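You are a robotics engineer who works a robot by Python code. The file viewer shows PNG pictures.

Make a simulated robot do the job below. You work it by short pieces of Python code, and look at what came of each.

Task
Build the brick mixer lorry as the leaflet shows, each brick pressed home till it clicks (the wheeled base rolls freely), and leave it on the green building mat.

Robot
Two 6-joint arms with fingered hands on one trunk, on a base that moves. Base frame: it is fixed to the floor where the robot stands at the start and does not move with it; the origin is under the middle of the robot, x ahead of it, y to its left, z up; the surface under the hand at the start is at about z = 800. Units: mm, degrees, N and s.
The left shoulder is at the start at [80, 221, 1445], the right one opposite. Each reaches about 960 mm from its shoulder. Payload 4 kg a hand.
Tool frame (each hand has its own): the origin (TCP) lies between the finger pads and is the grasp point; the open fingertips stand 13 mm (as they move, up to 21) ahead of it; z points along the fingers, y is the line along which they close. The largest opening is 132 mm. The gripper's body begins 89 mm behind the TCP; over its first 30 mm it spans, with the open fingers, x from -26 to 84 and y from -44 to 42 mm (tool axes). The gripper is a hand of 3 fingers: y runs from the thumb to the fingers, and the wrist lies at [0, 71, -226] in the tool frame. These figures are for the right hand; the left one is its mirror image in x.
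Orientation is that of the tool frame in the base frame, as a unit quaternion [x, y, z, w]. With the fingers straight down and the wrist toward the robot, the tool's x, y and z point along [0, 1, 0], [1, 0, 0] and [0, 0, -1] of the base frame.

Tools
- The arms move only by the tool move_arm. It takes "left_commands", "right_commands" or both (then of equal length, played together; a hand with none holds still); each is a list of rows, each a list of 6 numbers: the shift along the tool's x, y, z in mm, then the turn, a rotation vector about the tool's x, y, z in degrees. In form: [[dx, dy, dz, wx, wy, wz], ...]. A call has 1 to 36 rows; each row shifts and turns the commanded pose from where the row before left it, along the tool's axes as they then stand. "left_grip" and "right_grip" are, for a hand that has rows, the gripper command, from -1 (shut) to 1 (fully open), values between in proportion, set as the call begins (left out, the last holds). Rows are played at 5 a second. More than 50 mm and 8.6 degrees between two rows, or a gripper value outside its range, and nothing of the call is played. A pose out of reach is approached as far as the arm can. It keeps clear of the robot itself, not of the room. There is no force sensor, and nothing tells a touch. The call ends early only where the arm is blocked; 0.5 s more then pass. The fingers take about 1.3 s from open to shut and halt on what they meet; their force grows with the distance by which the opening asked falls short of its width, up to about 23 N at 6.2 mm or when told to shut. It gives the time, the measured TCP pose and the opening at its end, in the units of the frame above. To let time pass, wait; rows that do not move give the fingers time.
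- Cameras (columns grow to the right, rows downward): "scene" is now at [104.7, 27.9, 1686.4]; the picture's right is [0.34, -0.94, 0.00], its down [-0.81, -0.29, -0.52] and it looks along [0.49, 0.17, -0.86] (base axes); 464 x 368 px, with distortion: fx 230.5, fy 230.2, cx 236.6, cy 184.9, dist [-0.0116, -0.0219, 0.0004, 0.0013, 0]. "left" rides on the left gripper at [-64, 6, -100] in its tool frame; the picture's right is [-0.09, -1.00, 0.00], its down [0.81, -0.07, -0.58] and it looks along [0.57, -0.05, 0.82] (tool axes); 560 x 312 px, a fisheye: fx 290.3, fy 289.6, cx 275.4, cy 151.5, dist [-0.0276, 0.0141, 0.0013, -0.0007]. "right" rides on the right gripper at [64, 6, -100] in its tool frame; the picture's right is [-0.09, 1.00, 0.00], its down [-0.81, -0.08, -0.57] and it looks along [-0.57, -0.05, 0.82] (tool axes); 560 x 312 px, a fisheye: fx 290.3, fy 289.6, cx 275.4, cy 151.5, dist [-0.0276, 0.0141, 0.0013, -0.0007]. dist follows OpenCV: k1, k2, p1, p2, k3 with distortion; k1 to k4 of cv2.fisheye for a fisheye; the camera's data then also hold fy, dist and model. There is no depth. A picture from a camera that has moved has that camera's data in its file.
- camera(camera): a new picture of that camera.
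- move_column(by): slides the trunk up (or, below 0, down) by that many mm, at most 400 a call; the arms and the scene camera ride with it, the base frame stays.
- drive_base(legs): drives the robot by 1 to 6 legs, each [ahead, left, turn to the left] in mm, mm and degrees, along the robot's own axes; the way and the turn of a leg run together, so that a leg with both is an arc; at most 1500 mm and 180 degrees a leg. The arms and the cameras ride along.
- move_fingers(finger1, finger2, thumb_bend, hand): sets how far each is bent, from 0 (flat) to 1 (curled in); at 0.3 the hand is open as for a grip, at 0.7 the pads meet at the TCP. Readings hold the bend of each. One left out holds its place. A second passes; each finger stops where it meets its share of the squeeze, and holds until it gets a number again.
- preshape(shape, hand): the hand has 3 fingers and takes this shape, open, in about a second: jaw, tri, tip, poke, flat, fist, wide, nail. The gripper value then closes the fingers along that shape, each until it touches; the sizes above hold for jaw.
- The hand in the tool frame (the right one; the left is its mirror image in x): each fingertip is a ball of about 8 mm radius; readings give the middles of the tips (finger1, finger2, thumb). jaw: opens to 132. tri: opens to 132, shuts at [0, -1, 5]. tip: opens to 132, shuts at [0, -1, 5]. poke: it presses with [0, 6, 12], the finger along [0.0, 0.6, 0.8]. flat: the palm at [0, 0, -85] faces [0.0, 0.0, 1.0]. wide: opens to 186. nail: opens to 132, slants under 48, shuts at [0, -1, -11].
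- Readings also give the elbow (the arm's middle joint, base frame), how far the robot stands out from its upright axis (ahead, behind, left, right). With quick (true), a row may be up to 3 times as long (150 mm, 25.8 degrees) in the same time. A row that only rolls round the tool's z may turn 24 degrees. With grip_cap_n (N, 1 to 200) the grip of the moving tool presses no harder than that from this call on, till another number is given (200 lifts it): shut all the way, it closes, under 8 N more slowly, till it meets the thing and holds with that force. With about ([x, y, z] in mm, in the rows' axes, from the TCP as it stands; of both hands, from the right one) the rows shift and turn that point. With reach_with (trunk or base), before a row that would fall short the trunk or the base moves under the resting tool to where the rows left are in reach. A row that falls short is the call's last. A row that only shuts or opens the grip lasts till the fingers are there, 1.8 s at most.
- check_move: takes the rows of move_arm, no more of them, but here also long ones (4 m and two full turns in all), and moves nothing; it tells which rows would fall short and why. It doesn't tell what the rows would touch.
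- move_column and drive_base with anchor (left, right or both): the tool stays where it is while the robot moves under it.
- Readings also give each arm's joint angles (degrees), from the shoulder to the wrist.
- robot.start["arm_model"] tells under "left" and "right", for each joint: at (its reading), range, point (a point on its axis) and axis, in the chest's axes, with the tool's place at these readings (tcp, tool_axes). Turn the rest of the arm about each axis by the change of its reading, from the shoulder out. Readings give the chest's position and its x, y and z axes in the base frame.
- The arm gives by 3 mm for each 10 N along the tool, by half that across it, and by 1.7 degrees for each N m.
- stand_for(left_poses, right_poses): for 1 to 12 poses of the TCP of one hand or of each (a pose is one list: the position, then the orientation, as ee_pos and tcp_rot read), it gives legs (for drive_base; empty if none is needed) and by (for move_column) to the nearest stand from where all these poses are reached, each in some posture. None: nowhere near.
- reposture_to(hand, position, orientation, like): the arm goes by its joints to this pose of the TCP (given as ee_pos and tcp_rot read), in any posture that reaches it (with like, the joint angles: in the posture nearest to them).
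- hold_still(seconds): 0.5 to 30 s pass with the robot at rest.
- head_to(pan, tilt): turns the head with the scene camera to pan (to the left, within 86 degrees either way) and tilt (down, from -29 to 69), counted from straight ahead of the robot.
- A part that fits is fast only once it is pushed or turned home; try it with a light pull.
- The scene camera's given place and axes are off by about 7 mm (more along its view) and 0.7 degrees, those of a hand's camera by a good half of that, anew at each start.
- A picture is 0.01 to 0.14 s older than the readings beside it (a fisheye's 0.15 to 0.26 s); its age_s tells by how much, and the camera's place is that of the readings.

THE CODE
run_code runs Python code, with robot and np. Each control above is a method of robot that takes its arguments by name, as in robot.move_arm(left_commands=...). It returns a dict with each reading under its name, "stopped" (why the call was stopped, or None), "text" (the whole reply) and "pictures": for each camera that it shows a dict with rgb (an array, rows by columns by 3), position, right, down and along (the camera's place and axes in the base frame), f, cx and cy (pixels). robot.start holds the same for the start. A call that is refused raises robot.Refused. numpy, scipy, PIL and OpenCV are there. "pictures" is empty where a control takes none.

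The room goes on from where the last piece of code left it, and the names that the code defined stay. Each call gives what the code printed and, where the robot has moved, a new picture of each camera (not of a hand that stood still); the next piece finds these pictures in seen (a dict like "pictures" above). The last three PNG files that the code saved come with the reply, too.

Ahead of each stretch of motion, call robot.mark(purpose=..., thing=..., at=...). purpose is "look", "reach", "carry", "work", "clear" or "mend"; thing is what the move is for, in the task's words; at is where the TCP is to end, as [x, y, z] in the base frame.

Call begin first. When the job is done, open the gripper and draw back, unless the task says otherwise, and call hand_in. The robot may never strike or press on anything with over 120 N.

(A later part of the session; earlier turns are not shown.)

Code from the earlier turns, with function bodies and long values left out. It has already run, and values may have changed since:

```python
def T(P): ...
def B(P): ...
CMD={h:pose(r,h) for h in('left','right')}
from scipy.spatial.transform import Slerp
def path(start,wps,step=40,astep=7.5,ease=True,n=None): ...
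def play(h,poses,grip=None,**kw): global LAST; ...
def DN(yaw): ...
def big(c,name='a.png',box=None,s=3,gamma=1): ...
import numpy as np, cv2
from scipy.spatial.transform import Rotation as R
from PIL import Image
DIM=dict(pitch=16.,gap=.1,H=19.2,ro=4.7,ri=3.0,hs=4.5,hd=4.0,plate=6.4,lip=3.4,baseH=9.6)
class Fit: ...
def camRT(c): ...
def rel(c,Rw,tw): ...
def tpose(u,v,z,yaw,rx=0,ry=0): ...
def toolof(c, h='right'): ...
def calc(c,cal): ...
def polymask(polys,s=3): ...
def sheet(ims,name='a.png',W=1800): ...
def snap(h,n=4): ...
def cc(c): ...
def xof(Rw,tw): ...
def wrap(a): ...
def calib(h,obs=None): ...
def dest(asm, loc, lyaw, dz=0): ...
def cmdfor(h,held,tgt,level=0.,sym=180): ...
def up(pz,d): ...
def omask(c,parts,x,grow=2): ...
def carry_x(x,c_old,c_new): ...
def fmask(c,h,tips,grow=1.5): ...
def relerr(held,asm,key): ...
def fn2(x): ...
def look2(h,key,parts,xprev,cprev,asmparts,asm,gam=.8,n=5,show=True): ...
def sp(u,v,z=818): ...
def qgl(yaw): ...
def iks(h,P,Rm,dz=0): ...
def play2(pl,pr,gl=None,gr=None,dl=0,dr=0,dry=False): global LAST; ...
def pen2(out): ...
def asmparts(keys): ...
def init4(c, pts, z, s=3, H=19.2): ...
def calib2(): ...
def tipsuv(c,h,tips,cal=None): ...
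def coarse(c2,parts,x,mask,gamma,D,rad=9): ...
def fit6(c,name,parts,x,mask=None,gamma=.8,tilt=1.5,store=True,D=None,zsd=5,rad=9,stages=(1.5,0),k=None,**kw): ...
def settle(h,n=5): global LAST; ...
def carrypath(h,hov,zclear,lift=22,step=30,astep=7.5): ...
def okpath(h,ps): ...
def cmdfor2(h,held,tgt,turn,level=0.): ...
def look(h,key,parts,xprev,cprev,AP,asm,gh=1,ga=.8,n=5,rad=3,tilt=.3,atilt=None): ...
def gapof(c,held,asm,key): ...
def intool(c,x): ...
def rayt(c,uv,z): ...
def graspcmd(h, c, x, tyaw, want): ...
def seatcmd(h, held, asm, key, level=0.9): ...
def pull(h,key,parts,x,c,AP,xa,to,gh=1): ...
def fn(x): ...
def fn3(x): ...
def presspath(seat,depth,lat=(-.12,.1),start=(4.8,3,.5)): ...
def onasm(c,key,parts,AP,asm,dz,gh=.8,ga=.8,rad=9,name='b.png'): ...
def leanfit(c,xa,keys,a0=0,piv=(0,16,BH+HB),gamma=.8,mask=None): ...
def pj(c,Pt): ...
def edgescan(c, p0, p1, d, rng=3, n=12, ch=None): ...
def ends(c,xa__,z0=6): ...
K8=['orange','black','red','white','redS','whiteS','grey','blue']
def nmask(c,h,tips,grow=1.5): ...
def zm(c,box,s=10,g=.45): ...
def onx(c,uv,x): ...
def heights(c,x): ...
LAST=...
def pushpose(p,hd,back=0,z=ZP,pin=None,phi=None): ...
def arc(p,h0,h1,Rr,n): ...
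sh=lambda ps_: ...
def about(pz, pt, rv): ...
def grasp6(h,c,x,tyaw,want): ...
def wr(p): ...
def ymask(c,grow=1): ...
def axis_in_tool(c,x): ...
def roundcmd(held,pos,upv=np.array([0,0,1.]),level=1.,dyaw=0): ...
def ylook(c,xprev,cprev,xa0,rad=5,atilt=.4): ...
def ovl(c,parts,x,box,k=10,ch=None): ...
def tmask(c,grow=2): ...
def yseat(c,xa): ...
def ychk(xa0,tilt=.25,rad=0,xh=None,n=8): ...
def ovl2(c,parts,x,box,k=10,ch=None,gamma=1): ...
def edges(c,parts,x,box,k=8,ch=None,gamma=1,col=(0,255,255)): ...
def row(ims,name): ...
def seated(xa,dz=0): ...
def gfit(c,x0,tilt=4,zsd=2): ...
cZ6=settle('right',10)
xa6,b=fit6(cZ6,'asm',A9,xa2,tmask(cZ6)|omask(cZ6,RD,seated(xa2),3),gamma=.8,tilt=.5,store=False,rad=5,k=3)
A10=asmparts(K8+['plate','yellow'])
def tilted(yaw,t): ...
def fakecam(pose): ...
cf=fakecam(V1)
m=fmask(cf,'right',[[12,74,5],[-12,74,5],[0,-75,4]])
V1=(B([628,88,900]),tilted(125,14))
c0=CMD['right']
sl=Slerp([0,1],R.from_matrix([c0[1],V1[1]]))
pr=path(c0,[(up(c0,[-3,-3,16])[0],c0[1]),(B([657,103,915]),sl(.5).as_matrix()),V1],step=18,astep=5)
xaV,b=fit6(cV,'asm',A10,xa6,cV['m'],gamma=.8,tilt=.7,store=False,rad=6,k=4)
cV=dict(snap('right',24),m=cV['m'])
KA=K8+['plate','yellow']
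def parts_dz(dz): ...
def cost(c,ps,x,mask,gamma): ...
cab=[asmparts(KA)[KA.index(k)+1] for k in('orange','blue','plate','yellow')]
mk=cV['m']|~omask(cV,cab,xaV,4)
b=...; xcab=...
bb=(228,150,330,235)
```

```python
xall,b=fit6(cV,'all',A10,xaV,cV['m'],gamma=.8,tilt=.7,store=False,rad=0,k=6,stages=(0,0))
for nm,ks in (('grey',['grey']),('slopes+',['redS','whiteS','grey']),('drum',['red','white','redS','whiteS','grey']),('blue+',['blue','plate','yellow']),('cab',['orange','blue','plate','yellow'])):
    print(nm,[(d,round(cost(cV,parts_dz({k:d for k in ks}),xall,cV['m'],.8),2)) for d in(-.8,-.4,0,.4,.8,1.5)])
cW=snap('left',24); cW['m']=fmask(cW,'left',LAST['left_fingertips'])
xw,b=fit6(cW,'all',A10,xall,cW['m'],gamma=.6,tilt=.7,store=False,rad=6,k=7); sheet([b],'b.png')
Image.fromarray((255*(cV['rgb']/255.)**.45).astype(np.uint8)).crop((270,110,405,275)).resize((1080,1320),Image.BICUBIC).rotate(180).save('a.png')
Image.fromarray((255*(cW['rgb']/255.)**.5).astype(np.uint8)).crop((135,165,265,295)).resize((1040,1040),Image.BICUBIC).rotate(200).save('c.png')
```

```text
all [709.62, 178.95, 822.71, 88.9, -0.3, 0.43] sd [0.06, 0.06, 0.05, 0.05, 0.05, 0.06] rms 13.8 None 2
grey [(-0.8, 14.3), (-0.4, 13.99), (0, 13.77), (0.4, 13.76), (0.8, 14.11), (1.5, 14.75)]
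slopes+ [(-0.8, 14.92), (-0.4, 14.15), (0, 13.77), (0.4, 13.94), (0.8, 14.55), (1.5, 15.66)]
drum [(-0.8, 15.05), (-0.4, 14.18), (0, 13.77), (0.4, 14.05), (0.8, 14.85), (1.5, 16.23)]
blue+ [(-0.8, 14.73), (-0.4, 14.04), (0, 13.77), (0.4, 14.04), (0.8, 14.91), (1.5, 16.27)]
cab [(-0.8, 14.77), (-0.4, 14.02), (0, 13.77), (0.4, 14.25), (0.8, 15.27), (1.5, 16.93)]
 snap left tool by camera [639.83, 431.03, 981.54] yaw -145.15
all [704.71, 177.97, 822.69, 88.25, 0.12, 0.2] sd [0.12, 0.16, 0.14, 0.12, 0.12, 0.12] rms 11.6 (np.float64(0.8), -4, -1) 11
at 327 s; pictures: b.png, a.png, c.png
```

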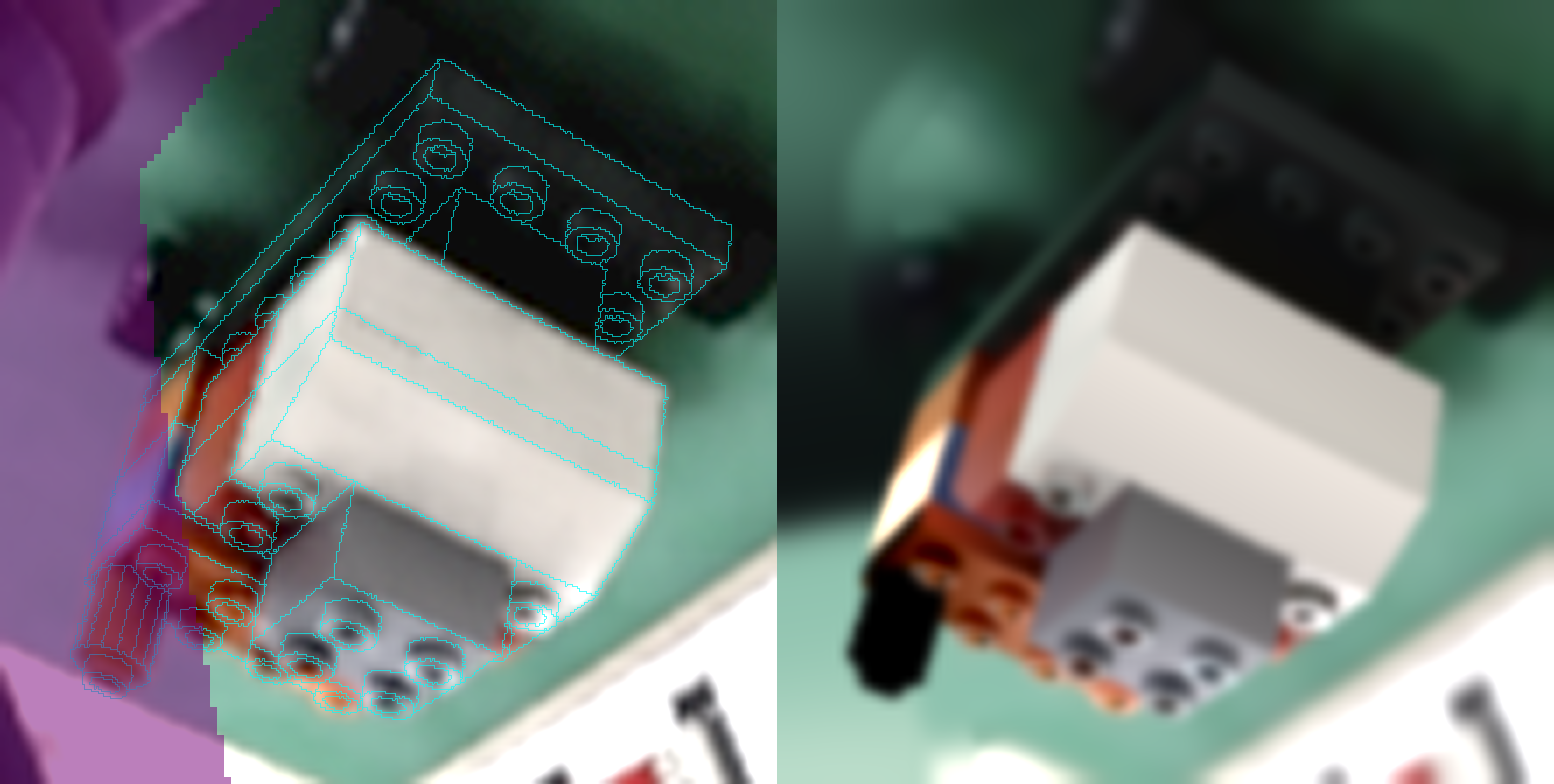

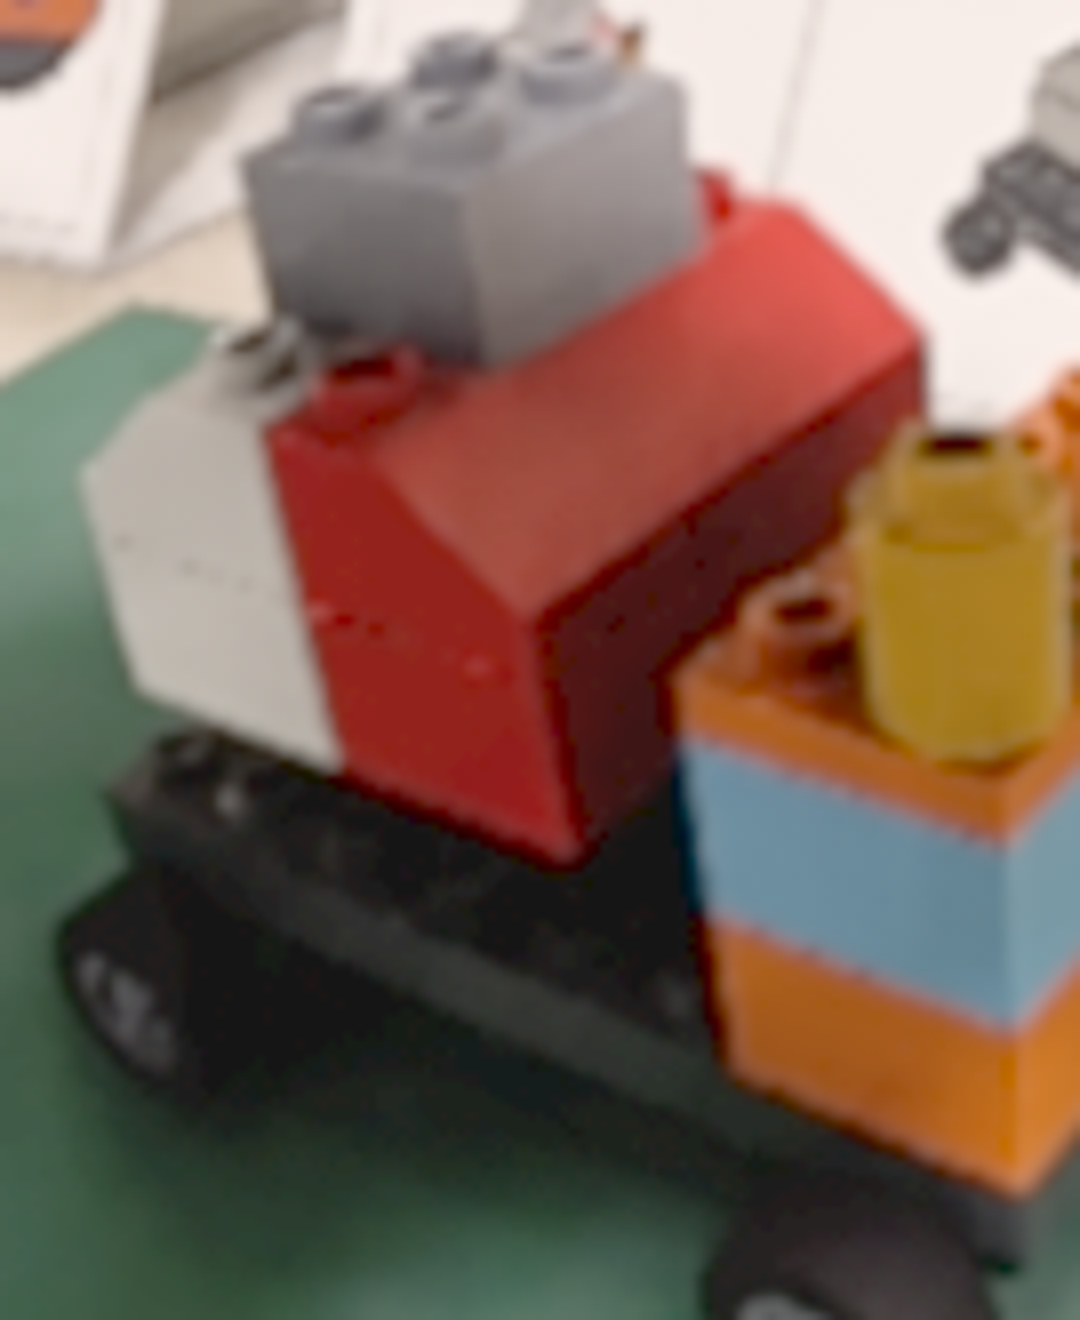

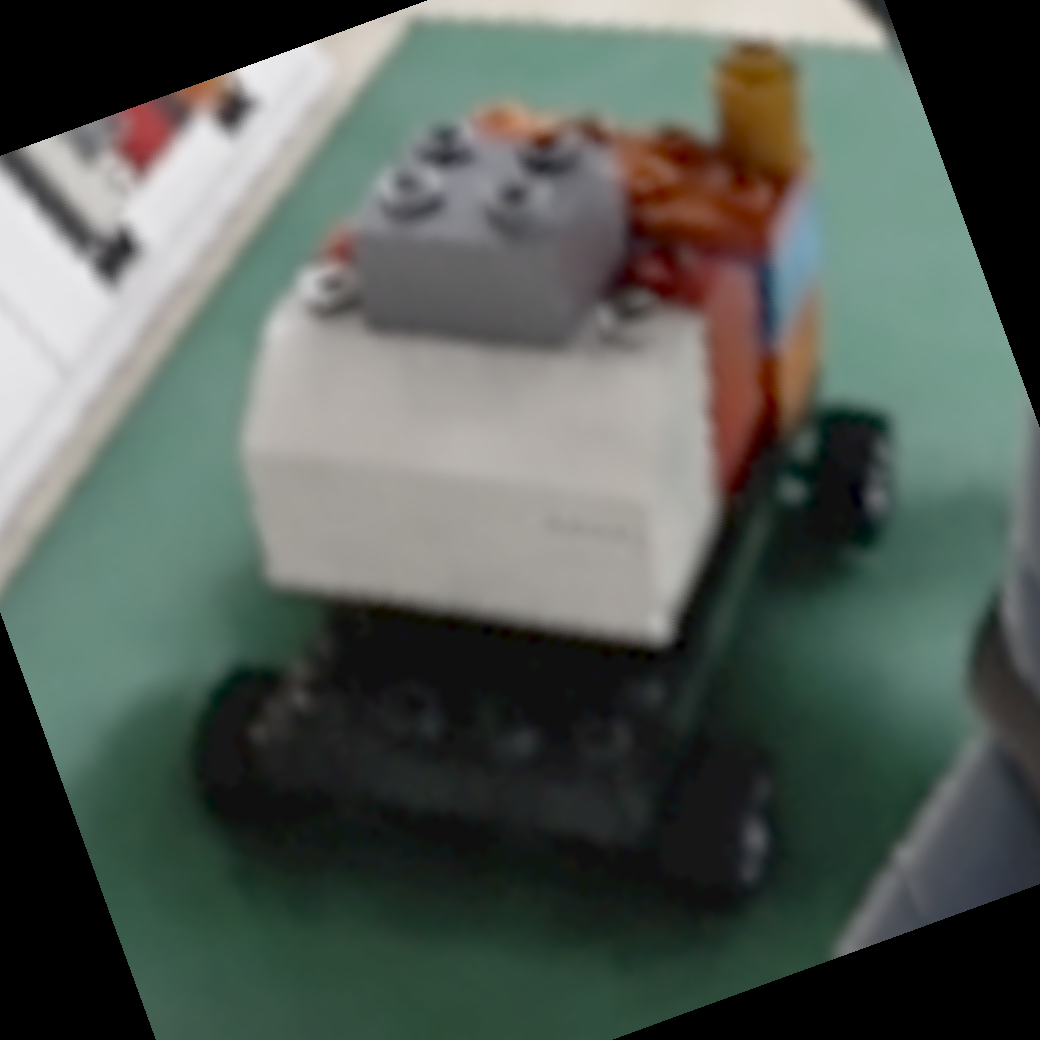

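```python
PK=(B([570,10,985]),tilted(140,10))
pr=path(CMD['right'],[PK],step=32); okpath('right',pr)
robot.mark(purpose='clear',thing='brick mixer lorry',at=[float(v) for v in PK[0]])
play('right',pr)
S=snap('scene',8); big(S,'a.png',box=(0,100,464,280),s=3.5)
S0=robot.start['pictures']['scene']; print(S0['position'],S0['along'],S['position'],S['along']); big(S0,'b.png',s=3.5)
```

```text
5 rows; bad [] J6 min -87.0 J7 max 126.0
right t 328.5 T [569.2   6.7 985.3] yaw 139.90 err [-0.8 -3.3  0.3] [0.2, 0.26, -0.1] open 132.0 q [-16.0, -13.3, 0.0, 132.1, -27.1, -87.4, -126.7] stopped None
[ 104.7   27.9 1686.4] [ 0.5  0.2 -0.9] [ 222.4  210.2 1692.8] [ 0.5  0.1 -0.8]
at 329 s; pictures: scene, right, a.png, b.png
```

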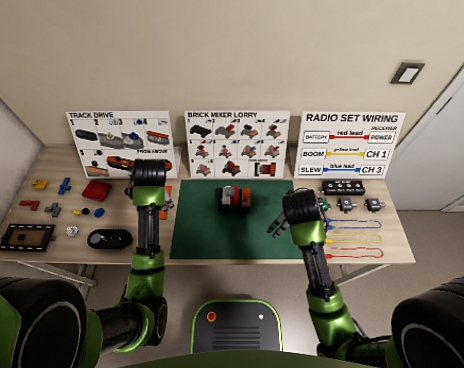

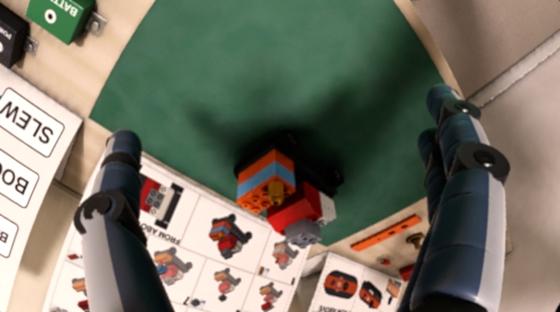

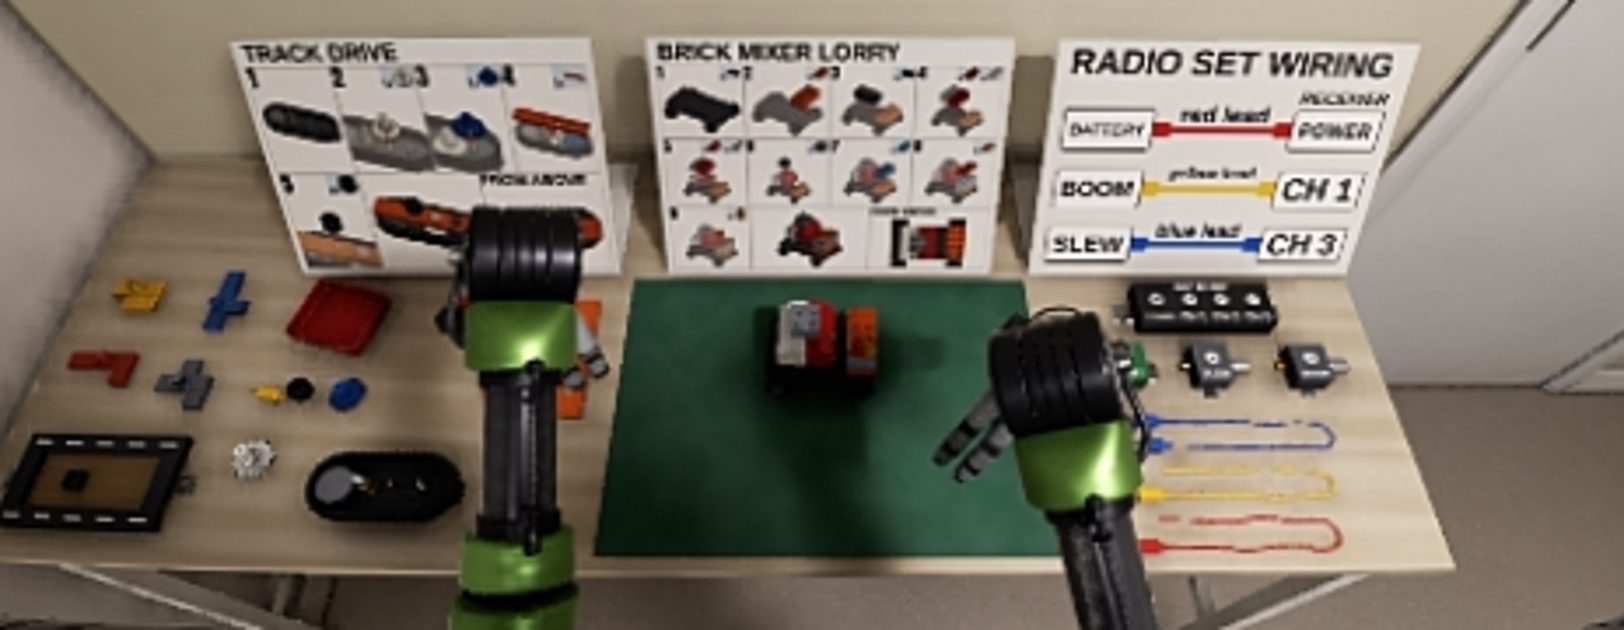

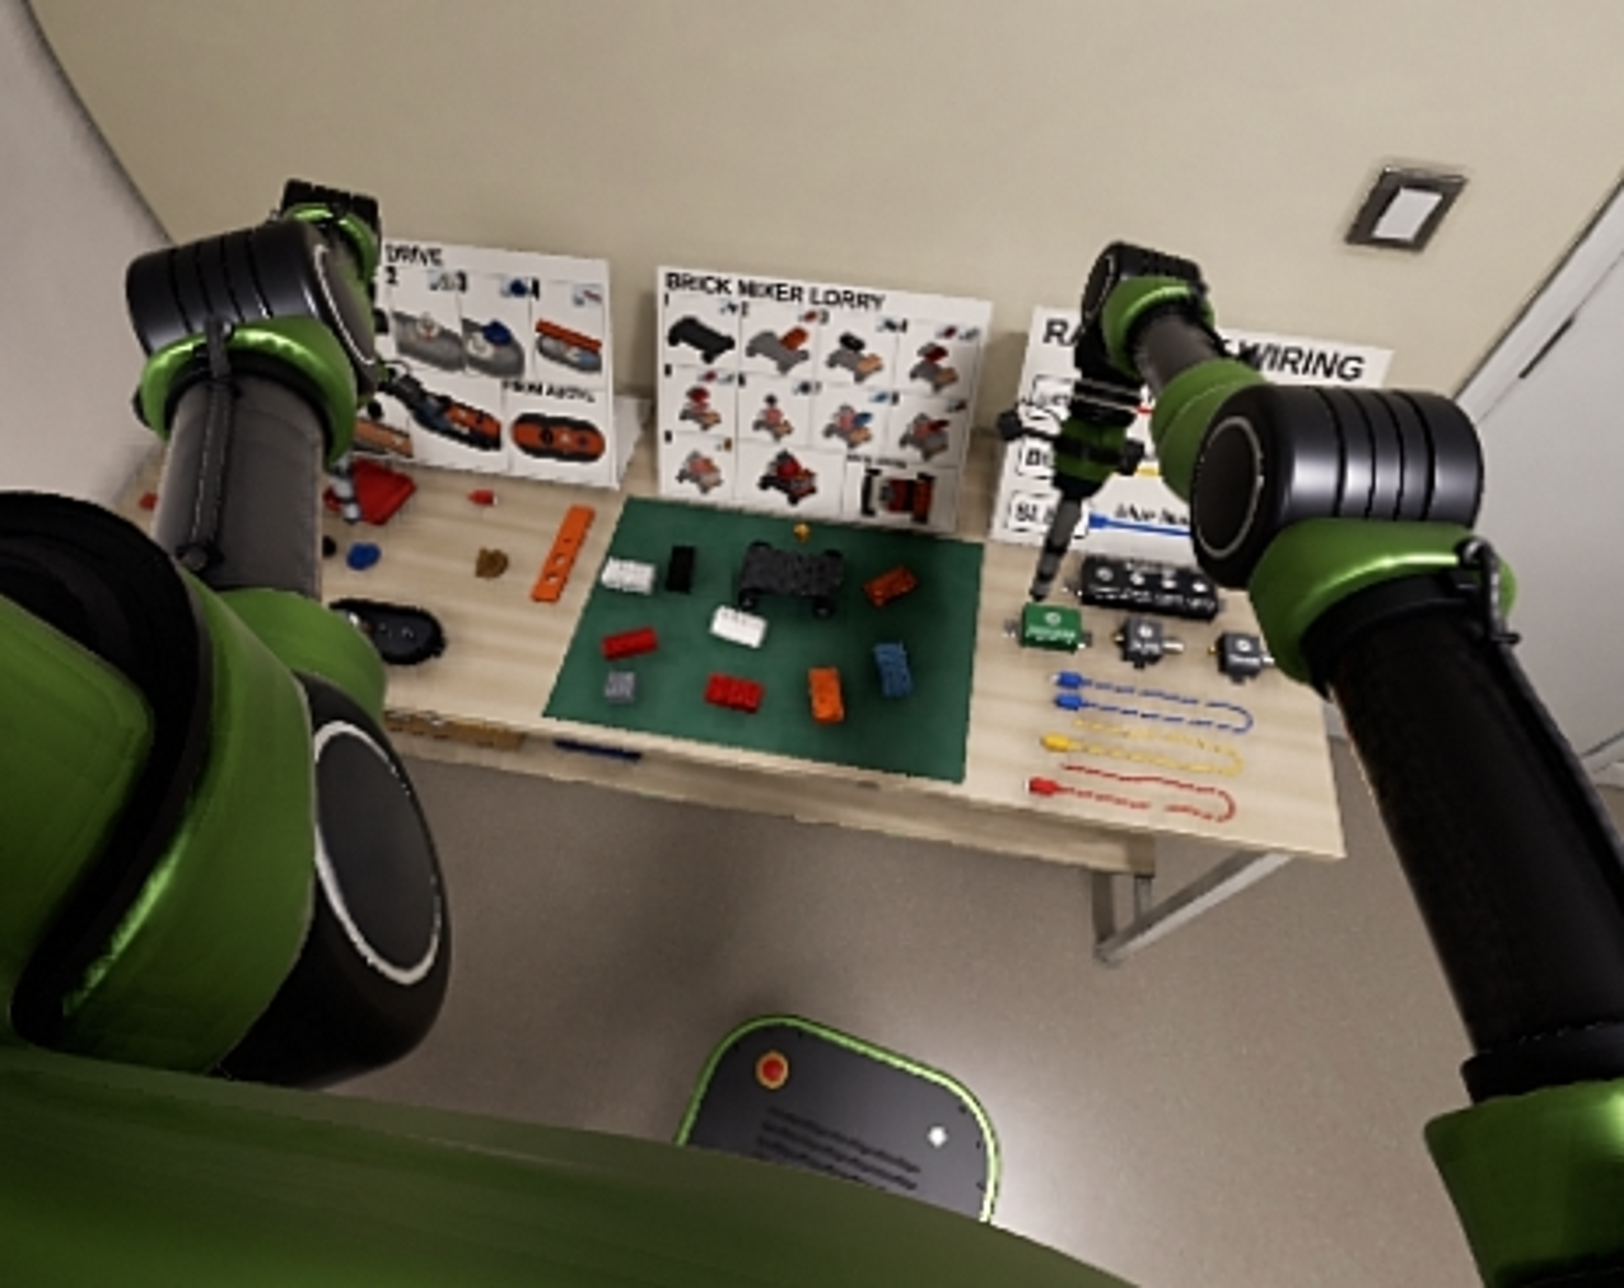

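Request:
hand_in()

```text
Handed in.
```

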